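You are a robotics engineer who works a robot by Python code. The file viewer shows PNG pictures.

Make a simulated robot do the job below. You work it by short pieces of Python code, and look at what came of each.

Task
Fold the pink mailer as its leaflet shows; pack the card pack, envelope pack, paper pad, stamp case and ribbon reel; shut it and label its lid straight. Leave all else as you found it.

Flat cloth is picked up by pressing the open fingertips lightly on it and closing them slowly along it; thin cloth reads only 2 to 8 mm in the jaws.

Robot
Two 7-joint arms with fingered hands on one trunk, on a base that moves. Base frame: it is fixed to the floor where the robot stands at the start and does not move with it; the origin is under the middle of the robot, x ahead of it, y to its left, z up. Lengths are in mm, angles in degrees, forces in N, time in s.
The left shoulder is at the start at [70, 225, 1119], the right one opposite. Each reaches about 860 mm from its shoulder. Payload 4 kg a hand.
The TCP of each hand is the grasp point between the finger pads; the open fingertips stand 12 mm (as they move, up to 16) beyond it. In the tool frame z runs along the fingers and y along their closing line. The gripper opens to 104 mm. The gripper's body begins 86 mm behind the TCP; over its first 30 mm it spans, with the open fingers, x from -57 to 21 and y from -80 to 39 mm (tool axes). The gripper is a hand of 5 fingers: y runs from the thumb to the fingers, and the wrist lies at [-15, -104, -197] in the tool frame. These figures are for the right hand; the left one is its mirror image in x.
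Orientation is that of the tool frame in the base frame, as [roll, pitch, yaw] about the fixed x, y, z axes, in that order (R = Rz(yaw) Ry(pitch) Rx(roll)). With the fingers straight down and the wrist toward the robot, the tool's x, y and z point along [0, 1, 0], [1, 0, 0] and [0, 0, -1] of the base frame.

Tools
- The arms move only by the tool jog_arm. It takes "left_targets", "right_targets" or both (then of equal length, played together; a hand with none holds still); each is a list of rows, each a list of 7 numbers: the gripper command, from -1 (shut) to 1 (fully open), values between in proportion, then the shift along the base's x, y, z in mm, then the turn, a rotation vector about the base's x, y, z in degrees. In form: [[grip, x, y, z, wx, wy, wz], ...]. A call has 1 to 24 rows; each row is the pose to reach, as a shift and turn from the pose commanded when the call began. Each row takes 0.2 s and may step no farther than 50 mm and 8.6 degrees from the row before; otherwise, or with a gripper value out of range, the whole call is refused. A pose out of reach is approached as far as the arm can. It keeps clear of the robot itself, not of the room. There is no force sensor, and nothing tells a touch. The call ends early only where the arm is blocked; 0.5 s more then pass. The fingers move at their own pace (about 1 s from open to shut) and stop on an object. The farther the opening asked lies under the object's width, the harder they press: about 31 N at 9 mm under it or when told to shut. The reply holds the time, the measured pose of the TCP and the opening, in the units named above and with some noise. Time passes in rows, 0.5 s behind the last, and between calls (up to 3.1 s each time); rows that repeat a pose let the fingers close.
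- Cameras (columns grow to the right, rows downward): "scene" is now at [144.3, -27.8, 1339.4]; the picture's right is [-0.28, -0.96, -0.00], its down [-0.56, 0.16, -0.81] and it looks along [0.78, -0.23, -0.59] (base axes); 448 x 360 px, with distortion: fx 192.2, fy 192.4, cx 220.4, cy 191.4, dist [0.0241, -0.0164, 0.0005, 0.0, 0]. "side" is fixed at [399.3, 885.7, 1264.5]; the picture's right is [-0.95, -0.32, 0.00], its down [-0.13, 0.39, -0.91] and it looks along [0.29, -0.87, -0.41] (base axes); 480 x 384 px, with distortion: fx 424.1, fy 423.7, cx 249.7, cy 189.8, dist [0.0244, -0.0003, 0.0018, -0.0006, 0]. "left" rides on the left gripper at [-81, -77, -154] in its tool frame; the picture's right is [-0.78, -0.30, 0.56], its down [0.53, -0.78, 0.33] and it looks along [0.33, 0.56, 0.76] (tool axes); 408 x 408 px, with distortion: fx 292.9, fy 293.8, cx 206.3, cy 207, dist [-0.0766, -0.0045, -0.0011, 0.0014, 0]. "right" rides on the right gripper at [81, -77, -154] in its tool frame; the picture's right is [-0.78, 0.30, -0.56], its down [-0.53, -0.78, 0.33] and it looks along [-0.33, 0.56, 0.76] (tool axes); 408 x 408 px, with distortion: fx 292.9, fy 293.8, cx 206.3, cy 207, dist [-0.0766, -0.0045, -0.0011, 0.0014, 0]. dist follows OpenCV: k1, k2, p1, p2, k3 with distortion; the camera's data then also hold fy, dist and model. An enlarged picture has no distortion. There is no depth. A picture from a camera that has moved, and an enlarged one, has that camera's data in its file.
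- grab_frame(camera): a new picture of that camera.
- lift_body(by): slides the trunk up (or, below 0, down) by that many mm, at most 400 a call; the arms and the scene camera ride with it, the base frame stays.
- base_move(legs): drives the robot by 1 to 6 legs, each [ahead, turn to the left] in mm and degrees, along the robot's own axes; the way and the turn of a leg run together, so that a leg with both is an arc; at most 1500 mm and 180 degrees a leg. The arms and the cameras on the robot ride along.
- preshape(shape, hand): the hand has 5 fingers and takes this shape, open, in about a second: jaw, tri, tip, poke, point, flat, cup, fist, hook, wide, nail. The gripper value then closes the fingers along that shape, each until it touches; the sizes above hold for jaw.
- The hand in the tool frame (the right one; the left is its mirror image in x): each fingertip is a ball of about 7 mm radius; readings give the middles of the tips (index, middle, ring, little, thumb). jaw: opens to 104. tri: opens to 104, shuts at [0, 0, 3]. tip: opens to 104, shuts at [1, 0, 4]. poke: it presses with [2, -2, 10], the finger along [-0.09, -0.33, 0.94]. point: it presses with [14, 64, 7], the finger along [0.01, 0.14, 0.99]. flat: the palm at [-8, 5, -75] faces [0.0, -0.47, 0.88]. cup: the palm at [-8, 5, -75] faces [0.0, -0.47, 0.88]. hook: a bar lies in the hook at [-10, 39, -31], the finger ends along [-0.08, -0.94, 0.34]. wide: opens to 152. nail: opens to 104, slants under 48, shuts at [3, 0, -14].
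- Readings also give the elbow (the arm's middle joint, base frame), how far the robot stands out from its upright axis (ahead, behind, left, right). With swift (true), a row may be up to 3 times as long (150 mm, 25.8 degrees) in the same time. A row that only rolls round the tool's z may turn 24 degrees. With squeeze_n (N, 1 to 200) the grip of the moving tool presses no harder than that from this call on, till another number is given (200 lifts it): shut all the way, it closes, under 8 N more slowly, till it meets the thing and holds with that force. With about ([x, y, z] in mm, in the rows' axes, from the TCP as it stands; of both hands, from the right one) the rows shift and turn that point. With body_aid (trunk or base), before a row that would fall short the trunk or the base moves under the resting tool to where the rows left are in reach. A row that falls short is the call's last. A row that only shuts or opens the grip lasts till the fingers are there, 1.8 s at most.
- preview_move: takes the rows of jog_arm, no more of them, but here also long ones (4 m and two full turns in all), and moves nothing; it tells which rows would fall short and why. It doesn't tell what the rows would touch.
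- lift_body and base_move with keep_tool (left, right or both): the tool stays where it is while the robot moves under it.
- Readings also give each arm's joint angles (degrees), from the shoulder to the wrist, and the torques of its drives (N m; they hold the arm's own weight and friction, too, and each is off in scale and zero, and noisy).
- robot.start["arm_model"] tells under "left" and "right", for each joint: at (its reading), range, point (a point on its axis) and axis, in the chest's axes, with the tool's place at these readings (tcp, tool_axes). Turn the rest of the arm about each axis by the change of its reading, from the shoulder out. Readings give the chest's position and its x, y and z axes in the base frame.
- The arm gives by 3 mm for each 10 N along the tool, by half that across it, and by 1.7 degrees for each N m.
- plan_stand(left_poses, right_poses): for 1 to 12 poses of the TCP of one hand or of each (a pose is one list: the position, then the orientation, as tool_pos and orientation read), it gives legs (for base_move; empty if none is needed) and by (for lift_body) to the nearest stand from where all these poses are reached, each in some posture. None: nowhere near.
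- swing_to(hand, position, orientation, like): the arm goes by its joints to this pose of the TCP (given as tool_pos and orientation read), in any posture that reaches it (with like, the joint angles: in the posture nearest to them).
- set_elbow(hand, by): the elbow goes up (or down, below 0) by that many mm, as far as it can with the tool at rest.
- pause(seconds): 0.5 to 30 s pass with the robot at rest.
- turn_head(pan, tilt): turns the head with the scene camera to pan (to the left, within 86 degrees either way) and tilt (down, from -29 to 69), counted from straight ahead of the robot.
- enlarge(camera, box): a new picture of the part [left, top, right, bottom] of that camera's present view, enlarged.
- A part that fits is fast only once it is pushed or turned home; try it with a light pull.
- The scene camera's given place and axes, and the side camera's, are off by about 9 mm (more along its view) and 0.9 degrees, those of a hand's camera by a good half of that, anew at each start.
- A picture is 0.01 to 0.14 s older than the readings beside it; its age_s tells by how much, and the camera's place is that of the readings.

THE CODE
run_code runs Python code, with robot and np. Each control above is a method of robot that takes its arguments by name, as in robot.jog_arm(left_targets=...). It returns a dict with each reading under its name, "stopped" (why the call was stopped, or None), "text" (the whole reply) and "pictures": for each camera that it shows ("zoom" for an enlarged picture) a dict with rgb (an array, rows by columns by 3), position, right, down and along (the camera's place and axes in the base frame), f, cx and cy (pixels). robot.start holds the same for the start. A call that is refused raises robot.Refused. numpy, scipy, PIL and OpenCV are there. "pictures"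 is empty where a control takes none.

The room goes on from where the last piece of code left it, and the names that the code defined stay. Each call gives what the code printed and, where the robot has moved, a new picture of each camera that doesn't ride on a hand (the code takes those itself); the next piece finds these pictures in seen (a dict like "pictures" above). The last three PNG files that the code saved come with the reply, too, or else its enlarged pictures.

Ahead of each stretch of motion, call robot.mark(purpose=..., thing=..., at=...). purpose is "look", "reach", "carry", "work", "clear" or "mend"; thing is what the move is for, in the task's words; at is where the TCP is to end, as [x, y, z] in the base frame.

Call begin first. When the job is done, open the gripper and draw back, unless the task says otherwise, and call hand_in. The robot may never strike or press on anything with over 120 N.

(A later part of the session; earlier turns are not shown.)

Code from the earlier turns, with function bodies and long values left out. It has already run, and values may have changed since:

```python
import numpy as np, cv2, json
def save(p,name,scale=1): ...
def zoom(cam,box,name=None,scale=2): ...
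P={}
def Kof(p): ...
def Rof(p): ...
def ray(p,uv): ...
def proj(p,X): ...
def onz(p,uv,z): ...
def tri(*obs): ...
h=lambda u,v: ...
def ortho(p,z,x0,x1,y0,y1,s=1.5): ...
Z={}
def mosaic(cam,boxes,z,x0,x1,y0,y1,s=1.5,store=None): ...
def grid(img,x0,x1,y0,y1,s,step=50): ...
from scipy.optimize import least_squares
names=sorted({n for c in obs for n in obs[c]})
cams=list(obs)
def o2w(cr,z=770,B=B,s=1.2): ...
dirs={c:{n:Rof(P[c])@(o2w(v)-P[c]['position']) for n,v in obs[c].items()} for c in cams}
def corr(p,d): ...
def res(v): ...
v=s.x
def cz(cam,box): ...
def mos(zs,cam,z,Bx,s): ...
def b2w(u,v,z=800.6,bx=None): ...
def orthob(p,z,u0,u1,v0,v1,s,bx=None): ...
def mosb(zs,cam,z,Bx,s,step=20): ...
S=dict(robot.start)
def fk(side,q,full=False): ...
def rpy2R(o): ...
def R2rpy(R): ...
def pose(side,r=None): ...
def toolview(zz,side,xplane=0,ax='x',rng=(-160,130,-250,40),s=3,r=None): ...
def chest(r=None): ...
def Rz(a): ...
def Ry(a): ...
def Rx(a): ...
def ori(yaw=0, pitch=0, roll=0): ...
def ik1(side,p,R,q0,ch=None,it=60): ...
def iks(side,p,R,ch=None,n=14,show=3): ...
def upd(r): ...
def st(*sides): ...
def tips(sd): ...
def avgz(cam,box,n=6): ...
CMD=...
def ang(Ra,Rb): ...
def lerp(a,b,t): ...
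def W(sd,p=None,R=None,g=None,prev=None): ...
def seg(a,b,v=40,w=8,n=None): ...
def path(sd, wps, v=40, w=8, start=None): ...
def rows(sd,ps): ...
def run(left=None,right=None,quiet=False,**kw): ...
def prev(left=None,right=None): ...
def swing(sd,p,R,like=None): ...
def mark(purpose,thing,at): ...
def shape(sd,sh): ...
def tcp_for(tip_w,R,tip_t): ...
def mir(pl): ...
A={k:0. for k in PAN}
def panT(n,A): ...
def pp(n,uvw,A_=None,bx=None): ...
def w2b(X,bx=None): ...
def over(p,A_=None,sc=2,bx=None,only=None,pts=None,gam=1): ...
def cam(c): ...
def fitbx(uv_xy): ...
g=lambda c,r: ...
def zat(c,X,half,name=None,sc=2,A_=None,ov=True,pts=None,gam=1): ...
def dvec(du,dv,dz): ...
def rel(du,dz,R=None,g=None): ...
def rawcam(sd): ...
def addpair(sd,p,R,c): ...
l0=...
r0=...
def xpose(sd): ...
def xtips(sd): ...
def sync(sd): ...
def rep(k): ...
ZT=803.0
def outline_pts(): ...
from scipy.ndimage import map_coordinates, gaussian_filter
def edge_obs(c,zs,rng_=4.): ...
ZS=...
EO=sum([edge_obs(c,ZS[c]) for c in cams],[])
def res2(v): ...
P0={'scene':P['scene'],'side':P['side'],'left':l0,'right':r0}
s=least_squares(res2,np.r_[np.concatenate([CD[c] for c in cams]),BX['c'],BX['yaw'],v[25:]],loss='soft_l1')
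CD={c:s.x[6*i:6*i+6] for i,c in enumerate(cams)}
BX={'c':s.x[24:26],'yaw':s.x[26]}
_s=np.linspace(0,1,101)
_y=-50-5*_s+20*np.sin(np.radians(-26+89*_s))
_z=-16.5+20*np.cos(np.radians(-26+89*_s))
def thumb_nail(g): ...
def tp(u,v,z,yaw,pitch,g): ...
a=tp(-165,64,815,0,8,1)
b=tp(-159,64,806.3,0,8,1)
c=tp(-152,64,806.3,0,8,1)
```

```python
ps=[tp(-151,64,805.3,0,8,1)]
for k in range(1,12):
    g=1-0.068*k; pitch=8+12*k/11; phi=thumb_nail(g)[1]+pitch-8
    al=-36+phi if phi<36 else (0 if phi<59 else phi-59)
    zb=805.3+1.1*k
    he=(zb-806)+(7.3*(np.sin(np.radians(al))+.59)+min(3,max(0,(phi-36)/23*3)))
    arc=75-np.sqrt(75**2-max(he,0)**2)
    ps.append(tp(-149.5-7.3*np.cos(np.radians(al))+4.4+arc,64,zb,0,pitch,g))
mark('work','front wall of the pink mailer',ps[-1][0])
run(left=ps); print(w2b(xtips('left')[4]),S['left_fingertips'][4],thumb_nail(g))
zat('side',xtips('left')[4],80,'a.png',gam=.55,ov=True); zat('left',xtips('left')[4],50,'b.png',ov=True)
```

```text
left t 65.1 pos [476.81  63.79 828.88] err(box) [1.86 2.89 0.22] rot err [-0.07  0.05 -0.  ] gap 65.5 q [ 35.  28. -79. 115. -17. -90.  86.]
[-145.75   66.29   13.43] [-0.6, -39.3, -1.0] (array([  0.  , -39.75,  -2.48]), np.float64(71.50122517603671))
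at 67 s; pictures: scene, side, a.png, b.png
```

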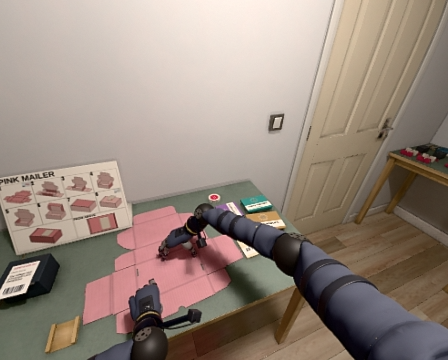

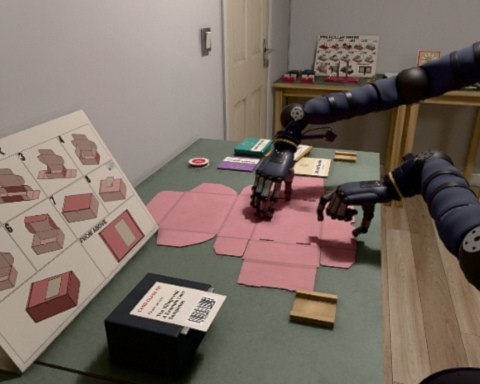

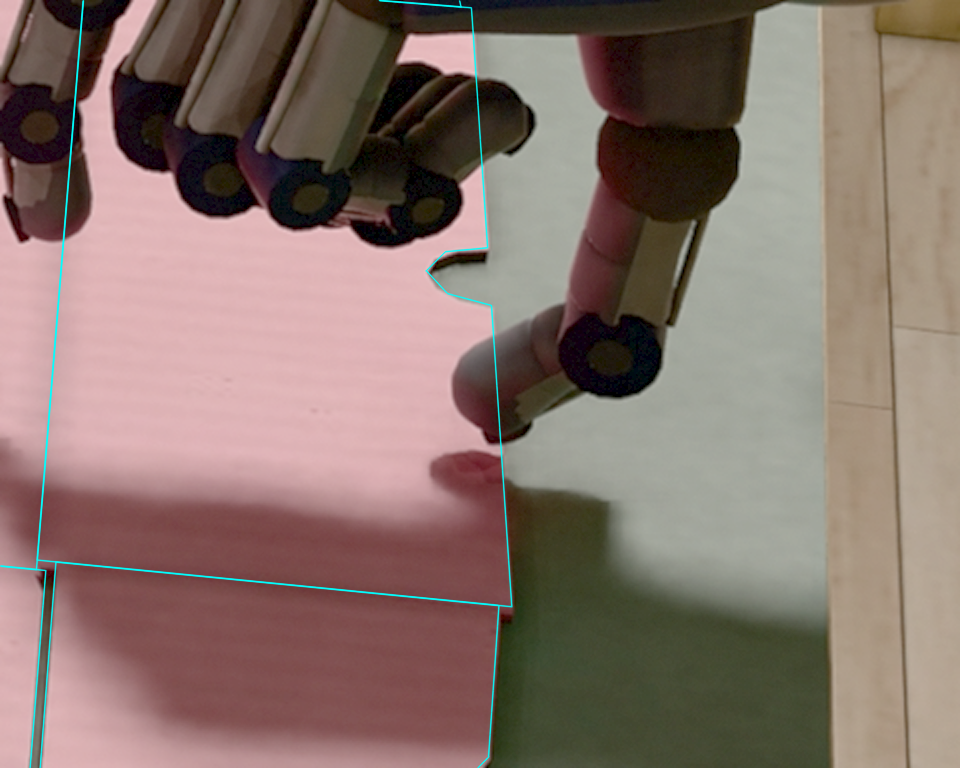

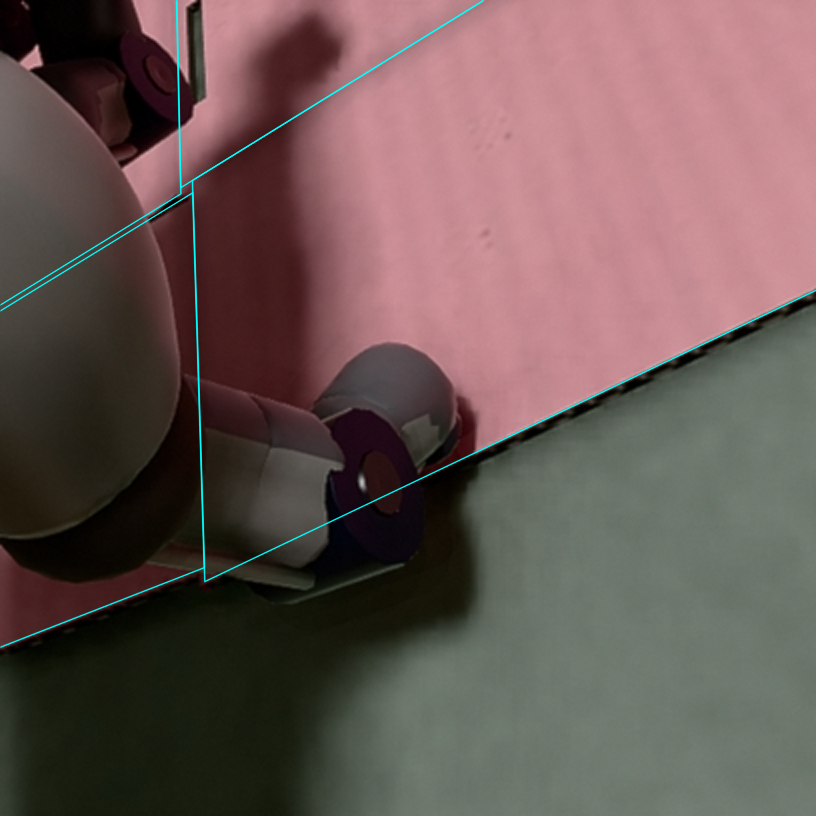

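```python
sc_=cz('scene',[60,290,300,360])
o,m=orthob(sc_,800,-240,-120,-250,250,2.5); save(grid(o,-240,-120,-250,250,2.5,10),'c.png')
D=72
pr0=CMD['right'][0].copy()
pr=[W('right')]*2+path('right',[(pr0+[0,0,2.5],None,None),(pr0+dvec(-D,0,2.5),None,None,12)])
a=tp(-175,64,835,0,22,.12); b=tp(-245,64,828,0,28,.12)
pa=path('left',[(*a,25),(*b,25)])
mark('work','slide the pink mailer to the table edge',pr[-1][0])
if prev(left=pa,right=pr): run(left=pa,right=pr)
def refit(cs=('left','right'),rng_=8):
    global BX
    for it,rg in enumerate((rng_,3)):
        if it==0: ZS={c:[zoom(c,[x,y,x+204,y+204]) for x in (0,204) for y in (0,204)] if c in('left','right') else [zoom(c,b_) for b_ in ([[x,y,x+110,y+88] for x in (70,160) for y in (200,272)] if c=='scene' else [[x,y,x+130,y+104] for x in (150,270) for y in (150,210)])] for c in cs}
        EO=sum([edge_obs(c,ZS[c],rg) for c in cs],[])
        Xs=[(onz(corr(z,CD[c]),px,ZT),uv,n) for c,z,px,uv,n in EO]
        f=lambda x:np.array([(w2b(X,{'c':x[:2],'yaw':x[2]})[:2]-uv)@n for X,uv,n in Xs])
        s=least_squares(f,[*BX['c'],BX['yaw']],loss='cauchy',f_scale=1.0); BX={'c':s.x[:2],'yaw':s.x[2]}
    print('BX',s.x,len(EO),np.percentile(np.abs(s.fun),[50,90]))
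BX['c']=BX['c']+dvec(-D+2,0,0)[:2]
refit(('scene','right','side'))
save(over(cam('left')),'a.png'); save(over(cz('scene',[40,180,320,360])),'b.png')
```

```text
every row is in reach
left t 71.8 pos [378.57  47.89 839.92] err(box) [1.51 0.38 1.42] rot err [-0.02  0.1  -0.19] gap 57.4 q [  26.   26.  -90.  123.  -40. -103.   89.]
right t 71.8 pos [563.46 -35.12 814.08] err(box) [ 4.19 -0.13  6.48] rot err [ 0.11 -0.54  0.07] gap 93.5 q [ 59.  25. -77.  73.  90. -50. -46.]
BX [533.37   5.35   5.82] 19 [0.67 1.8 ]
at 76 s; pictures: scene, side, c.png, a.png, b.png
```

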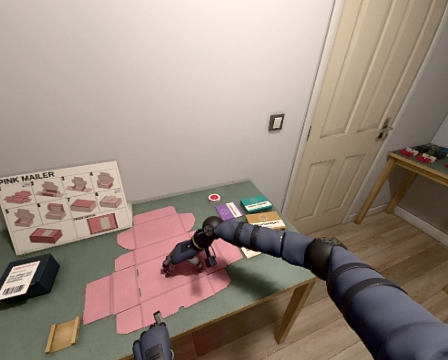

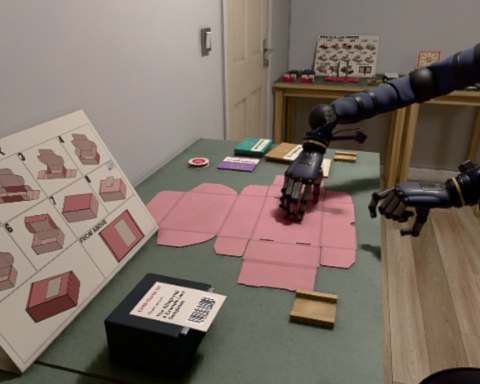

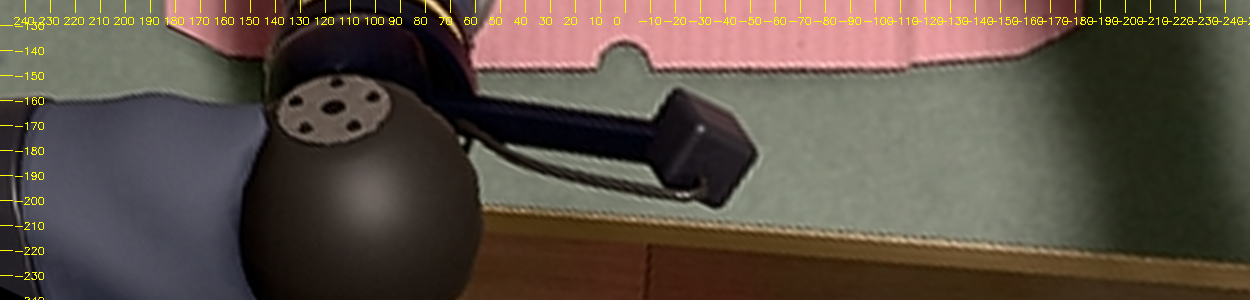

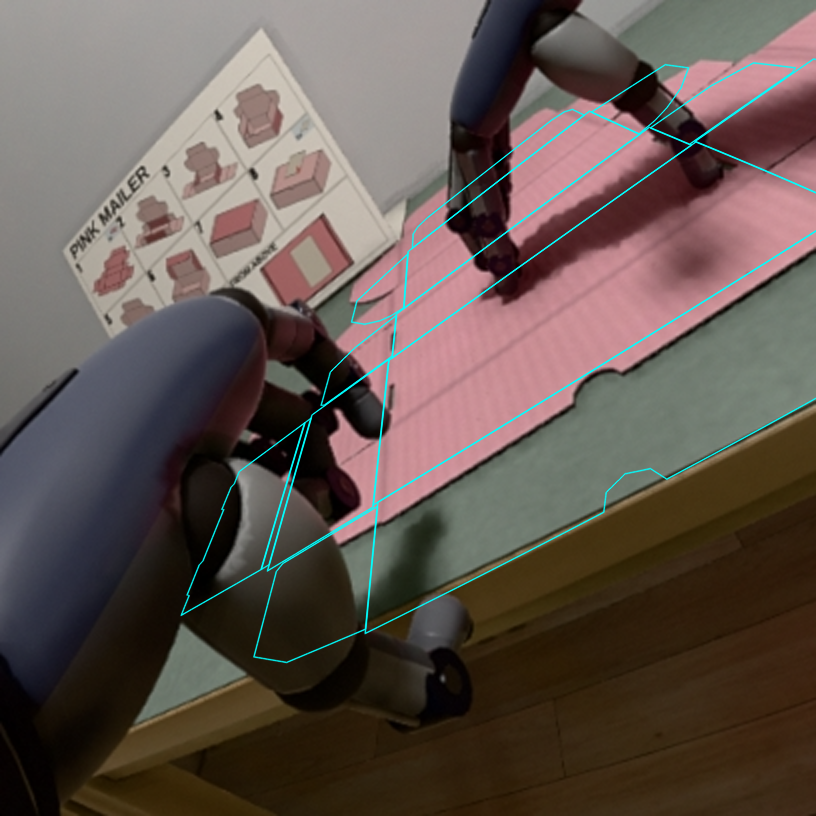

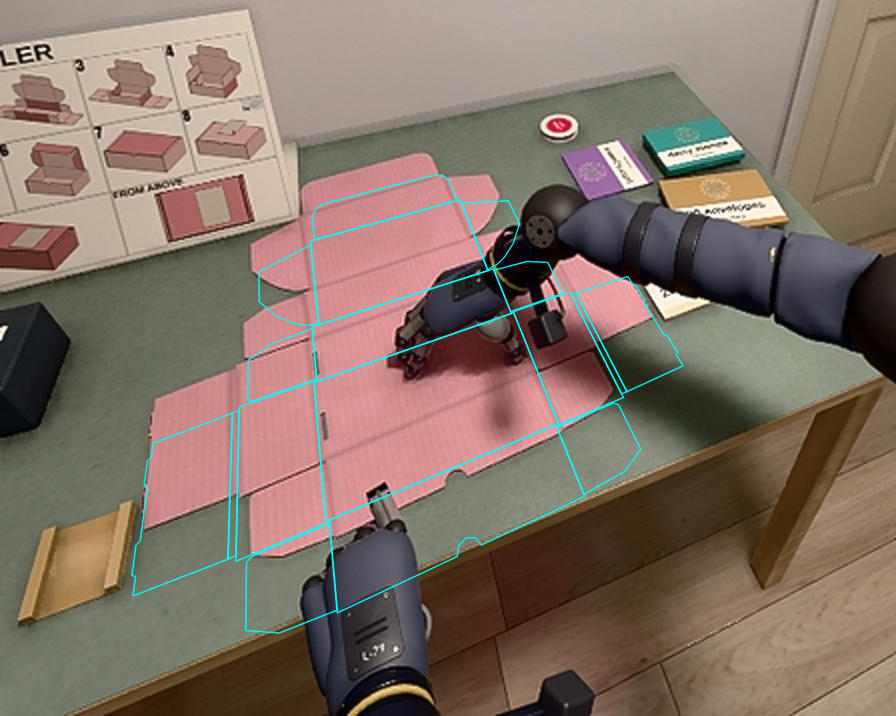

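```python
BX={'c':np.array([593.29,12.13]),'yaw':7.75}
refit(('scene','right','side'),4)
def at(sd,tip_t,u,v,z,yaw=0,pitch=0,roll=0,g=None):
    R=Rz(BX['yaw'])@ori(yaw,pitch,roll); return [tcp_for(b2w(u,v,z),R,tip_t),R,g]
IL=[1.0,36.1,-6.6]; MR=[-11,59,3.8]
CMD['left'][0]+=dvec(1.2,.8,0.5)
la=at('left',IL,-60,140,870,0,5); lb=at('left',IL,84,228,830,0,-12); lc=at('left',IL,82,228,808.5,0,-12)
p=CMD['right'][0]
rb=at('right',MR,86,-224,830,0,-8); rc=at('right',MR,84,-224,806.5,0,-8)
pr=path('right',[(p+[0,0,25],None,None,25),((p+rb[0])/2+[0,0,35],ori(45,-3),None),(*rb,30),(*rc,10)])
pa=path('left',[(*la,45),(*lb,35),(*lc,10)])
mark('reach','far edges of the pink mailer side panels',rc[0])
if prev(left=pa,right=pr): run(left=pa,right=pr)
print(w2b(xtips('left')[[0,4]]),w2b(xtips('right')))
save(over(cam('left')),'a.png'); save(over(cam('right')),'b.png')
```

```text
BX [593.45  12.28   7.71] 169 [0.31 1.13]
every row is in reach
left t 82.0 pos [607.01 242.3  808.42] err(box) [-1.04 -0.88 -1.13] rot err [-0.02  0.11  0.06] gap 57.4 q [ 48.  38. -58.  81.  41. -70.  46.]
right t 82.0 pos [ 650.18 -196.81  820.47] err(box) [ 2.08 -1.82  2.  ] rot err [-0.08 -0.02  0.24] gap 103.8 q [ 64.  33. -80.  72.  53. -54.  37.]
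[[ 80.85 226.16   5.24]
 [  9.94 226.18  21.28]] [[  86.61 -208.59    5.82]
 [  86.62 -224.79    5.45]
 [  88.18 -241.48    8.9 ]
 [  86.46 -256.96   28.56]
 [ -31.97 -214.86   23.39]]
at 82 s; pictures: scene, side, a.png, b.png
```

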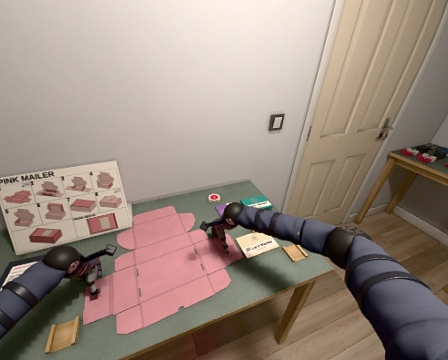

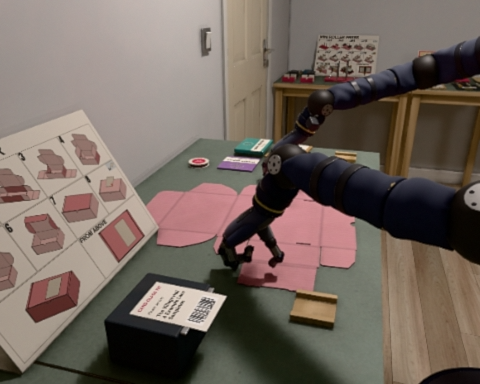

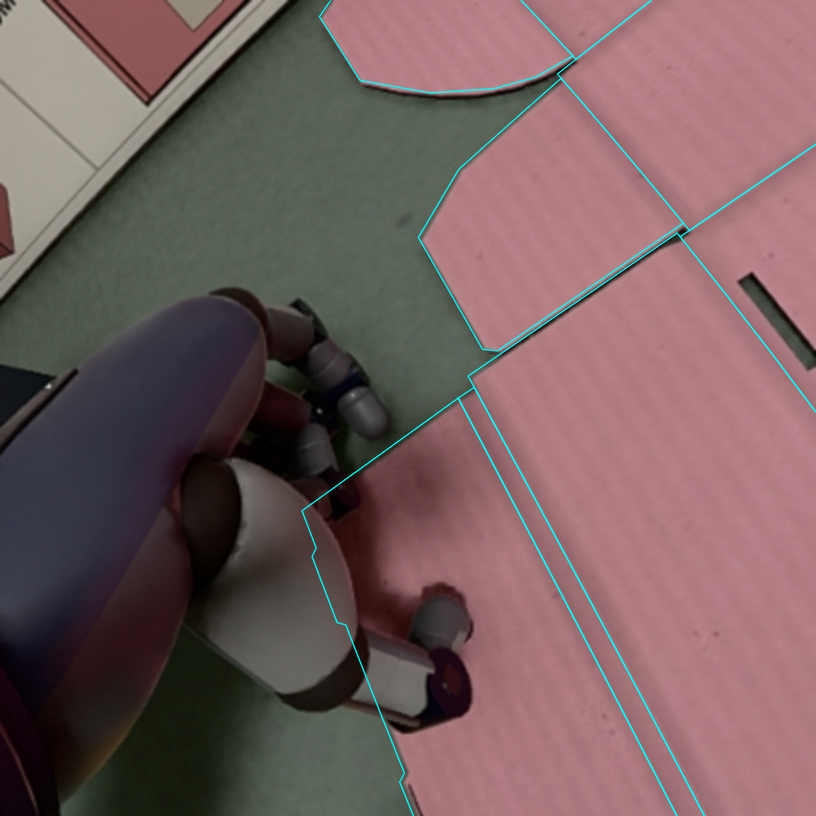

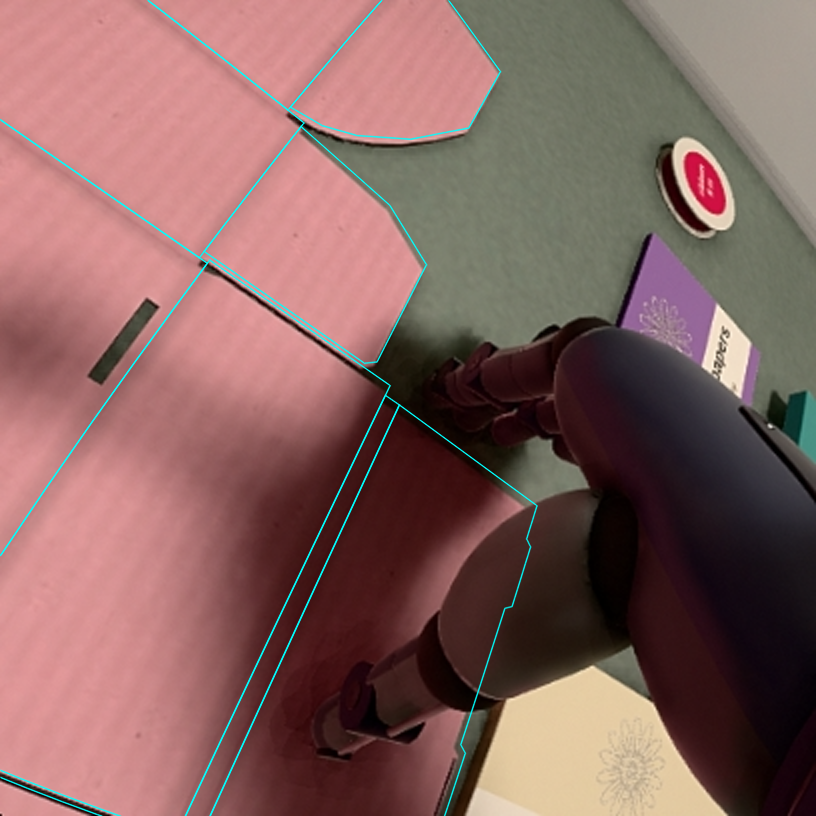

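```python
CMD['left'][0]+=dvec(-.6,-.6,-.6); CMD['right'][0]+=dvec(1.5,-1.5,1.5)
pl0=CMD['left'][0].copy(); pr0=CMD['right'][0].copy()
pa=path('left',[(pl0+dvec(-5,0,0),None,None,10),(pl0+dvec(-78,0,0),None,None,10)])
pr=path('right',[(pr0+dvec(-9,0,-1.2),None,None,10),(pr0+dvec(-82,0,-1.2),None,None,10)])
mark('work','slide the pink mailer to the table edge',pr[-1][0])
run(left=pa,right=pr)
BX0=dict(BX); BX['c']=BX['c']+dvec(-72,0,0)[:2]
save(over(cam('left')),'a.png'); save(over(cam('right')),'b.png')
```

```text
left t 84.3 pos [530.34 231.95 810.79] err(box) [ 0.19 -0.26  1.84] rot err [-0.02 -0.24  0.2 ] gap 57.9 q [ 42.  46. -60. 100.  37. -74.  57.]
right t 84.3 pos [ 571.33 -206.93  820.29] err(box) [3.09 0.23 1.52] rot err [-0.12 -0.82  0.2 ] gap 101.2 q [ 60.  45. -81.  94.  45. -57.  50.]
at 84 s; pictures: scene, side, a.png, b.png
```

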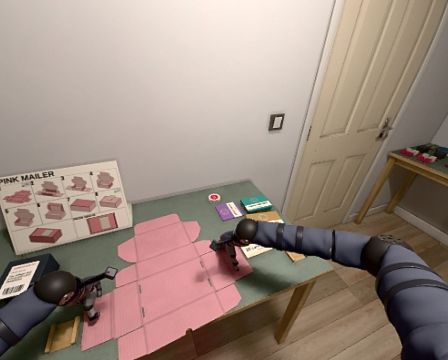

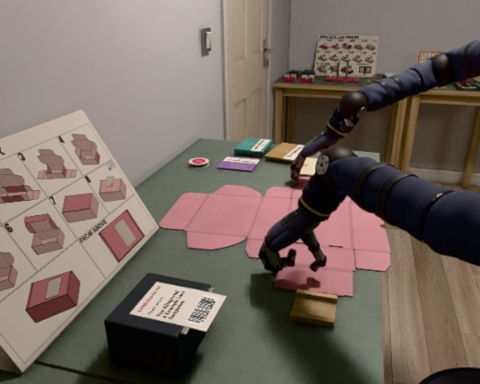

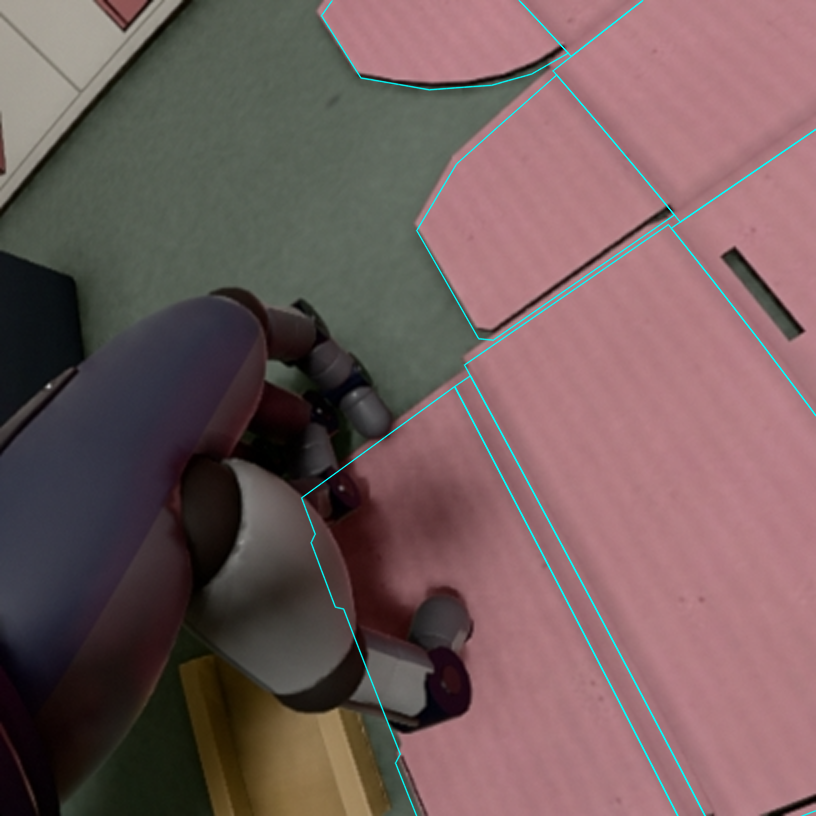

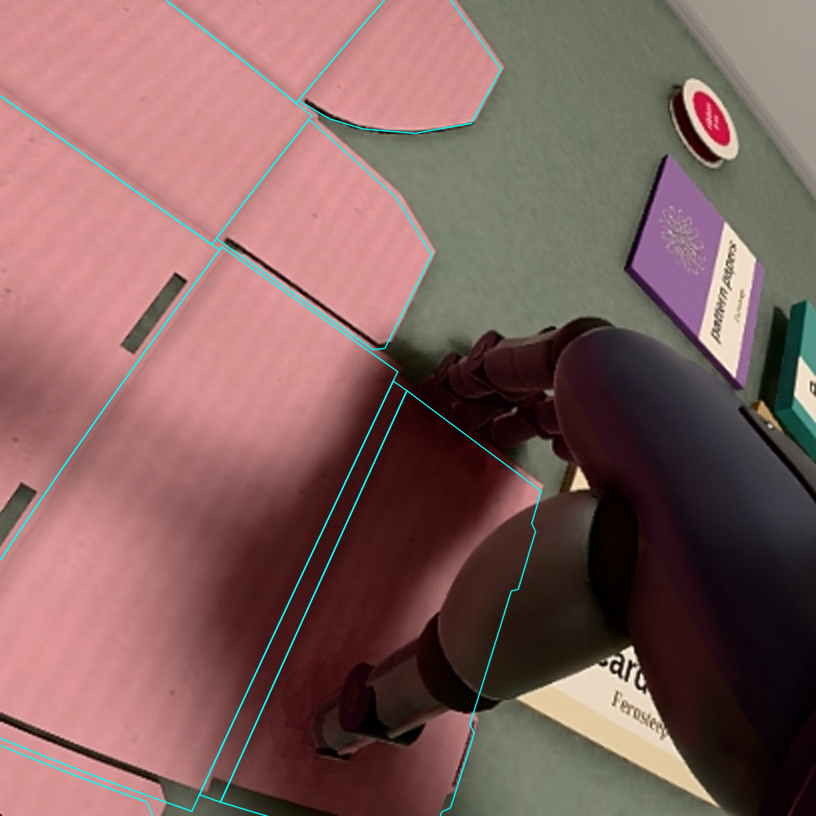

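```python
BX['c']=BX['c']+dvec(3,0,0)[:2]
refit(('scene','right','left'),5)
TH=np.array([-0.3,-37,-7.])
p=CMD['left'][0]
la=[p+dvec(6,0,25),None,None]; lb=at('left',TH,-110,130,850,0,15); lc=at('left',TH,-168,95,822,0,28); ld=at('left',TH,-168,95,792,0,28)
pa=path('left',[(*la,25),(*lb,45),(*lc,35),(*ld,20)])
p=CMD['right'][0]; RH=ori(78,1.2); ph=b2w(35,-42,ZT+7.3+2.2-5)
pr=path('right',[(p+dvec(6,0,25),None,None,25),(ph+[0,0,28],RH,None,40),(ph+[0,0,8],RH,None,20),(ph,RH,None,8)])
mark('reach','front wall of the pink mailer',ld[0])
if prev(left=pa,right=pr): run(left=pa,right=pr)
print(w2b(xtips('left')[[0,4]]),w2b(xtips('right')))
save(over(cam('left')),'a.png'); zat('side',xtips('left')[4],100,'b.png',gam=.6)
```

```text
BX [526.85   1.54   7.97] 114 [0.29 0.81]
every row is in reach
left t 87.4 pos [382.86  79.16 802.27] err(box) [ 0.21  1.54 -0.92] rot err [-0.06 -0.04 -0.11] gap 58.1 q [ 21.  31. -87. 120. -42. -95.  92.]
right t 87.4 pos [569.42 -32.69 812.41] err(box) [2.41 2.19 4.91] rot err [ 0.5  -0.53  0.  ] gap 100.6 q [ 61.  25. -81.  72.  92. -47. -44.]
[[-103.05   96.21   21.39]
 [-168.3    97.    -10.74]] [[ 51.82  17.39   7.8 ]
 [ 67.85  11.7    7.03]
 [ 83.34   7.85  11.3 ]
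 [ 96.03  -2.19  30.46]
 [ 16.64 -96.14   6.52]]
at 87 s; pictures: scene, side, a.png, b.png
```

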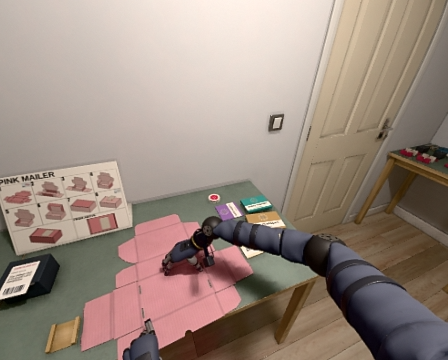

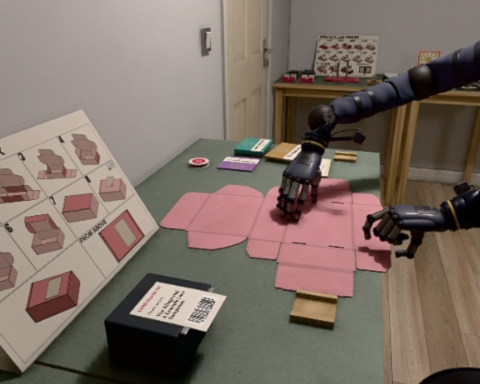

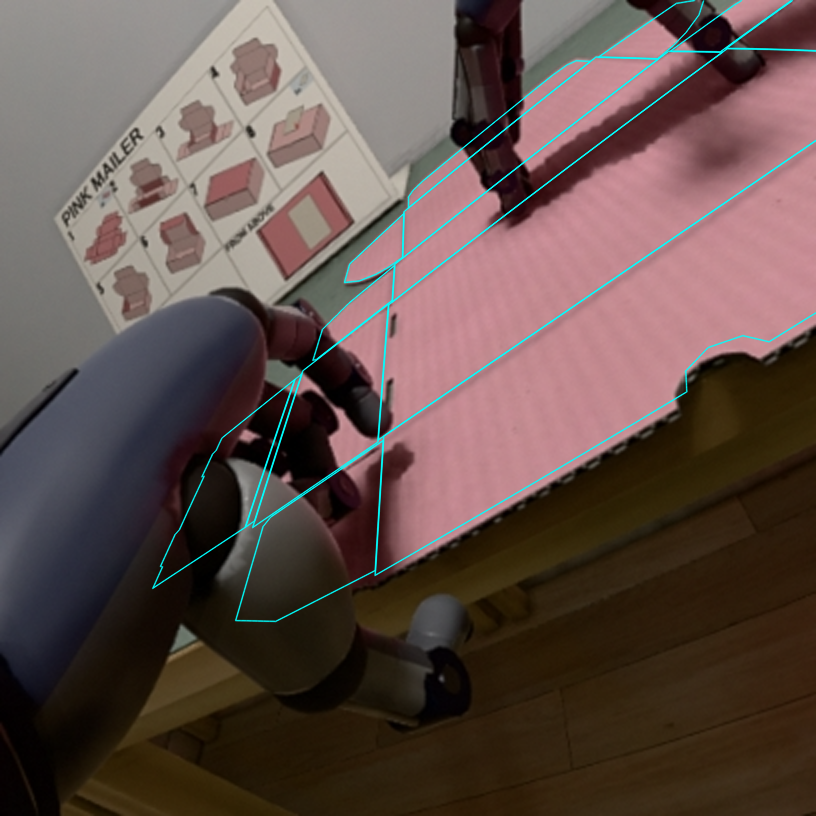

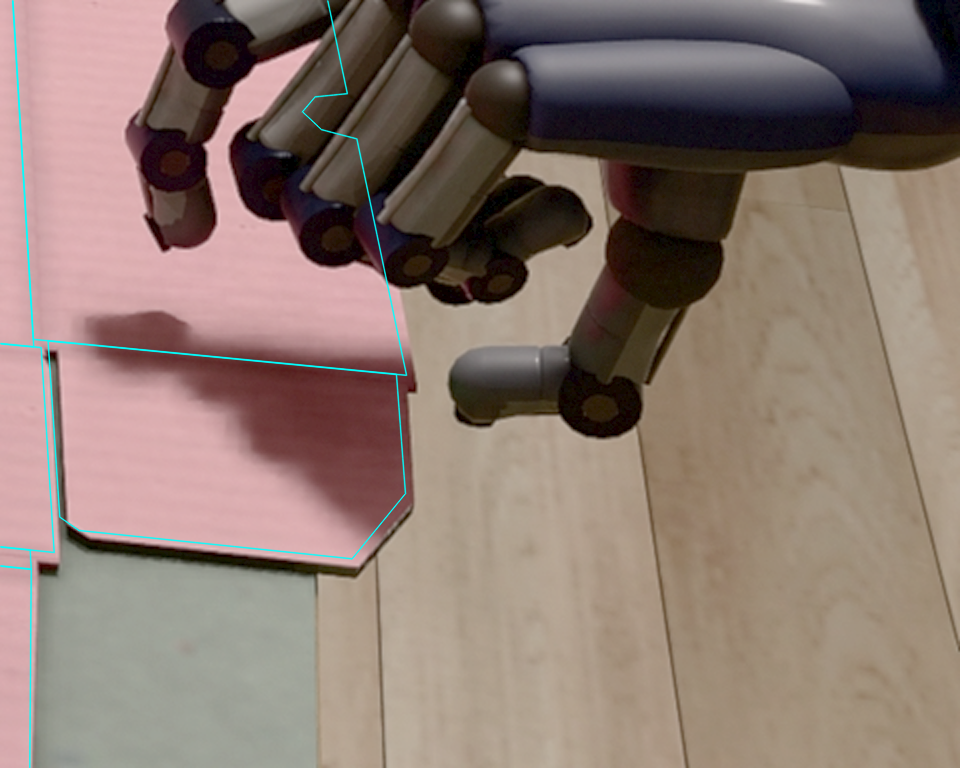

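```python
refit(('scene','right','left','side'),6)
def arcF(th,r,v,pitch,off=8.8):
    t=np.radians(th); return at('left',TH,-74.5-r*np.cos(t)-off*np.sin(t),v,801.5+r*np.sin(t)-off*np.cos(t),0,pitch,0,CMD['left'][2])
ps=path('left',[(*at('left',TH,-144,93,791.5,0,28),12)])
for th in (4,10,18,28,40,52,64,76,88,98,107,113,115,115):
    ps.append(arcF(th,np.interp(th,[0,30],[69.5,63]),93,np.interp(th,[0,115],[28,10])))
mark('work','front wall of the pink mailer',ps[-1][0])
run(left=ps); A['F']=115
print(w2b(xtips('left')[4]))
zat('side',b2w(-75,140,840),110,'a.png',gam=.7)
```

```text
BX [524.14   2.08   7.44] 191 [0.34 1.05]
left t 91.1 pos [492.3   93.93 862.09] err(box) [-1.47  1.9   0.24] rot err [-0.32 -0.09 -0.23] gap 58.1 q [ 36.  32. -66. 118.   1. -90.  75.]
[-57.58  93.8   60.7 ]
at 92 s; pictures: scene, side, a.png
```

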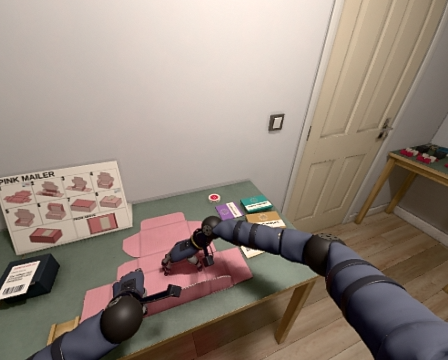

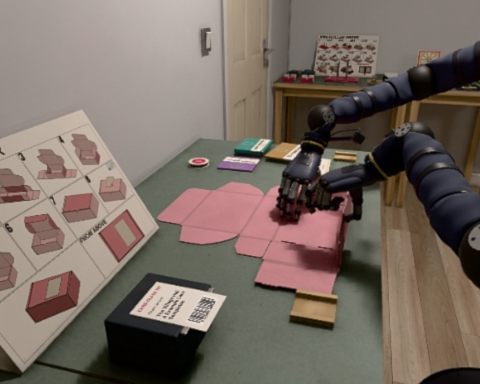

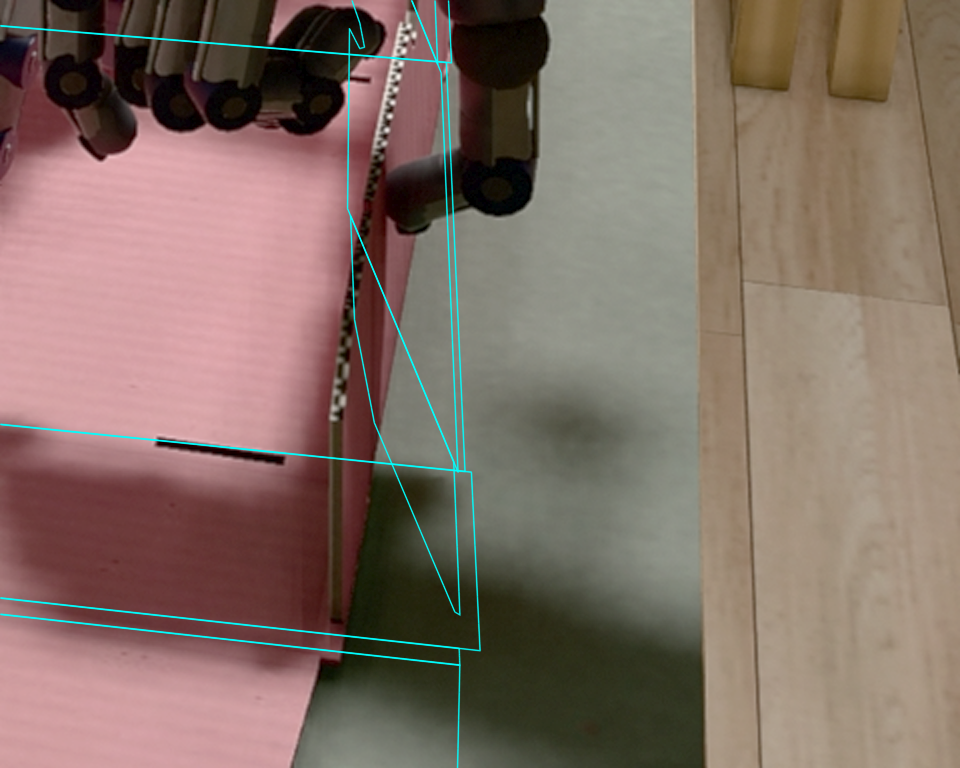

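```python
B3=(330,950,-420,400)
Z['s2']=[zoom('scene',[x,y,x+100,y+80]) for x in (60,130,200) for y in (190,240,280)]
save(grid(mos(Z['s2'],'scene',ZT,B3,1.5),*B3,1.5),'a.png')
save(cam('left'),'b.png',2); save(cam('right'),'c.png',2); rep('right'); print(S['right_fingertips'],S['left_fingertips'])
```

```text
right t 91.1 pos [570.32 -32.78 813.95] err(box) [3.27 2.01 6.45] rot err [ 0.12 -0.64 -0.03] gap 92.9 q [ 61.  25. -81.  72.  92. -47. -44.]
[[6.0, 58.6, 3.4], [-11.2, 60.3, 4.0], [-26.9, 60.5, 0.2], [-42.4, 56.0, -19.0], [0.0, -58.5, 1.4]] [[-0.6, 35.8, -6.0], [8.9, -3.8, -46.7], [24.8, -6.8, -54.4], [36.0, -7.8, -60.5], [-1.5, -37.1, -8.2]]
at 98 s; pictures: a.png, b.png, c.png
```

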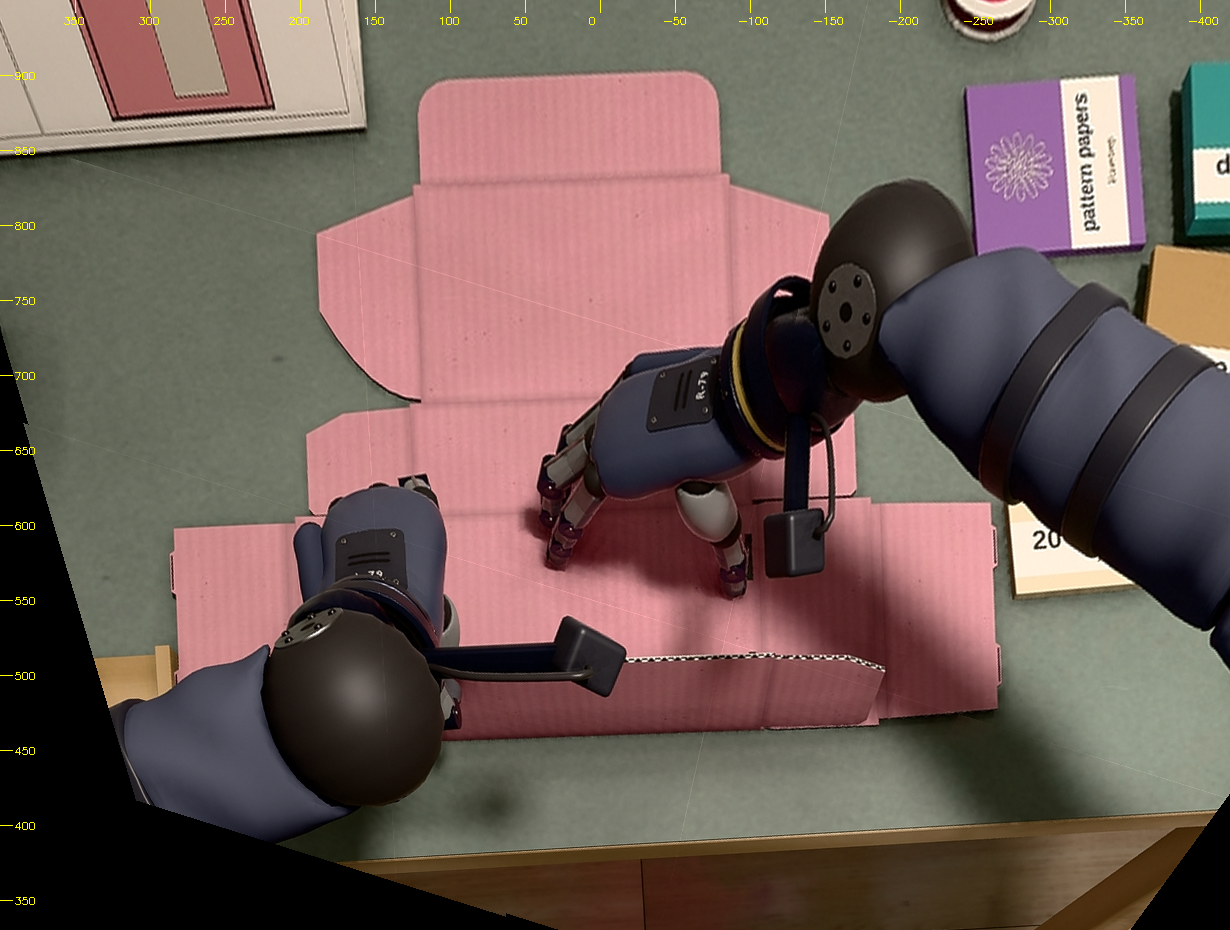

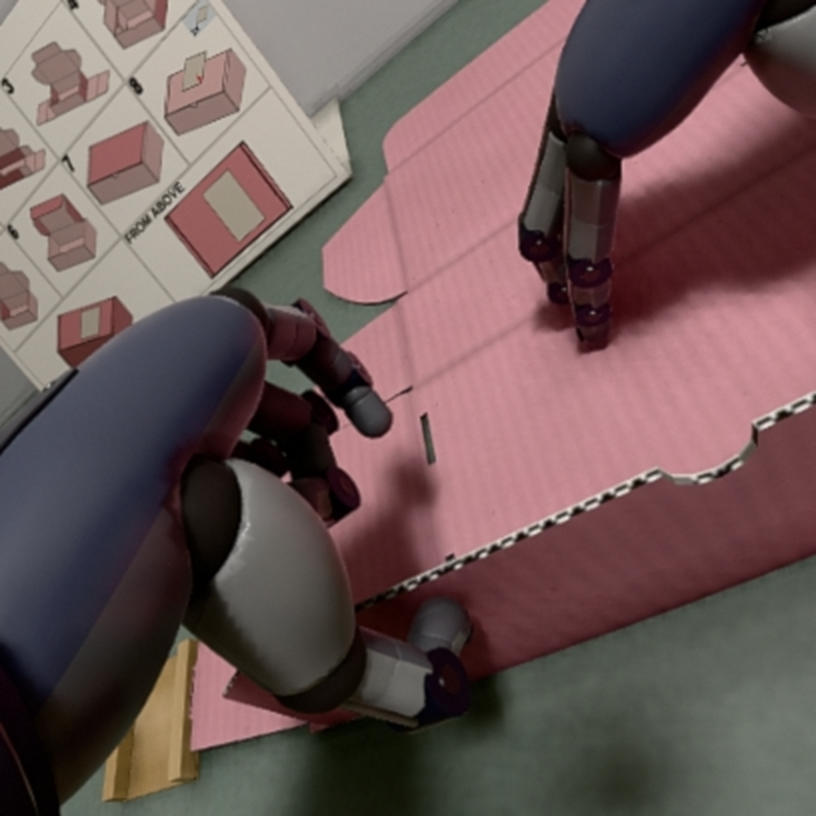

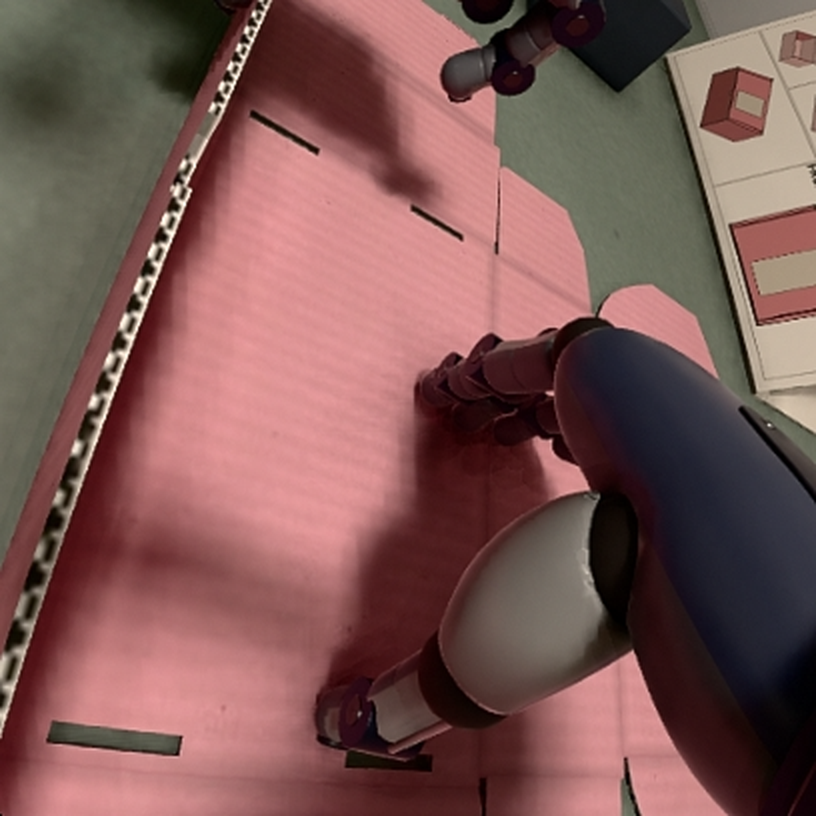

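```python
g=lambda c,r:o2w((c,r),B=B3,s=1.5)
BX=fitbx([((295.5,105.5),g(414,185)),((295.5,-105.5),g(728,174)),((69,271),g(174,529)),((69,-271),g(990,503)),((-69,-271),g(998,709))])
_op=outline_pts
def outline_pts(): return [(uv,n) for uv,n in _op() if uv[0]>-74]
refit(('scene','right','left','side'),3)
def fitang(n,obs_,a0=None,A_=None):
    # obs_: (picture, pixel, panel point or edge)
    names_=[n] if isinstance(n,str) else list(n)
    def f(x):
        AA={**(A_ or {}),**dict(zip(names_,x))}; out=[]
        for p,px,pn,pt in obs_:
            o,v=ray(p,px); X=pp(pn,pt,AA)
            if np.ndim(pt)==1: out+=list(np.cross(X-o,v))
            else:
                nn=np.cross(X[1]-X[0],v); out.append((X[0]-o)@nn/np.linalg.norm(nn))
        return np.array(out)
    s=least_squares(f,a0 or [A[k] for k in names_]); print(dict(zip(names_,np.round(s.x,1))),'res',np.abs(s.fun).max().round(1)); return s.x
cl=cam('left'); cr=cam('right')
A['F']=90
fitang('F',[(cl,h(660,471),'F',(-149.5,11))]); fitang('F',[(cr,h(191,190),'F',(-149.5,-11))])
save(over(cl),'a.png'); save(over(cr),'b.png'); zat('side',b2w(-75,140,840),110,'c.png',gam=.7)
```

```text
fit [536.21   9.07   1.98] res 1.7050759627484808
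BX [535.79   9.03   2.05] 129 [0.53 1.78]
{'F': np.float64(92.6)} res 1.2
{'F': np.float64(96.4)} res 4.0
at 105 s; pictures: a.png, b.png, c.png
```

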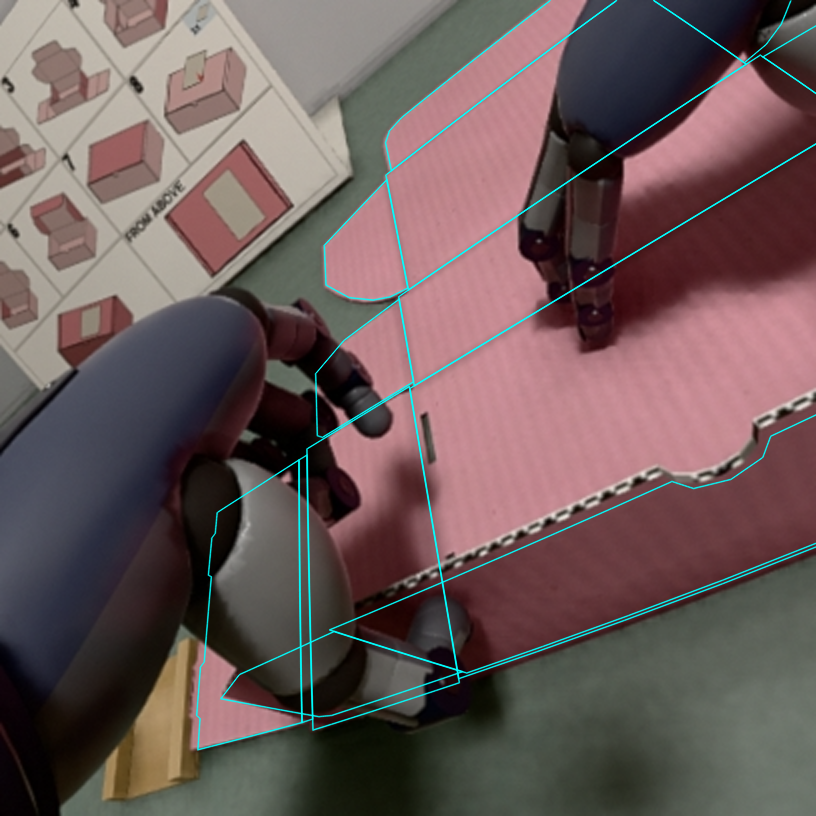

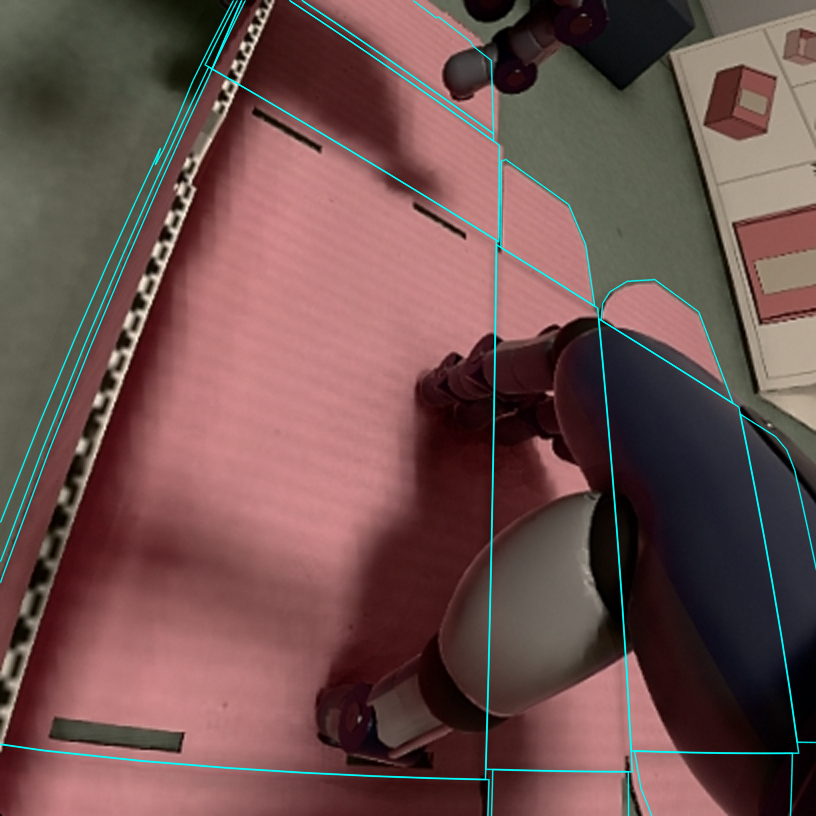

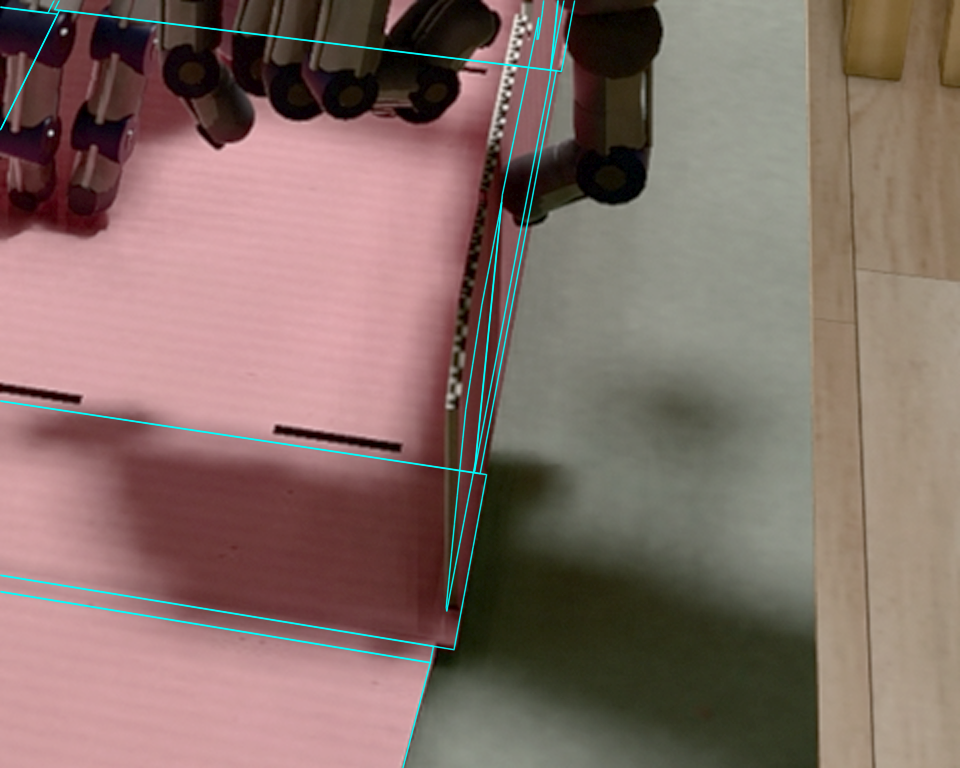

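```python
ps=[arcF(th,63,88,p_) for th,p_ in ((88,11),(78,12),(68,13),(62,14))]
mark('clear','front wall of the pink mailer',ps[-1][0])
run(left=ps); print(w2b(xtips('left')[4]),S['left_fingertips'][4])
A['F']=70
cl=cam('left'); save(over(cl),'a.png'); zat('side',b2w(-75,140,840),110,'c.png',gam=.7)
```

```text
left t 106.0 pos [457.8   96.71 855.85] err(box) [-0.55  2.11  0.7 ] rot err [0.08 0.02 0.1 ] gap 58.2 q [ 33.  36. -71. 125.  -7. -87.  77.]
[-111.99   90.34   50.45] [0.0, -36.7, -6.7]
at 107 s; pictures: scene, side, a.png, c.png
```

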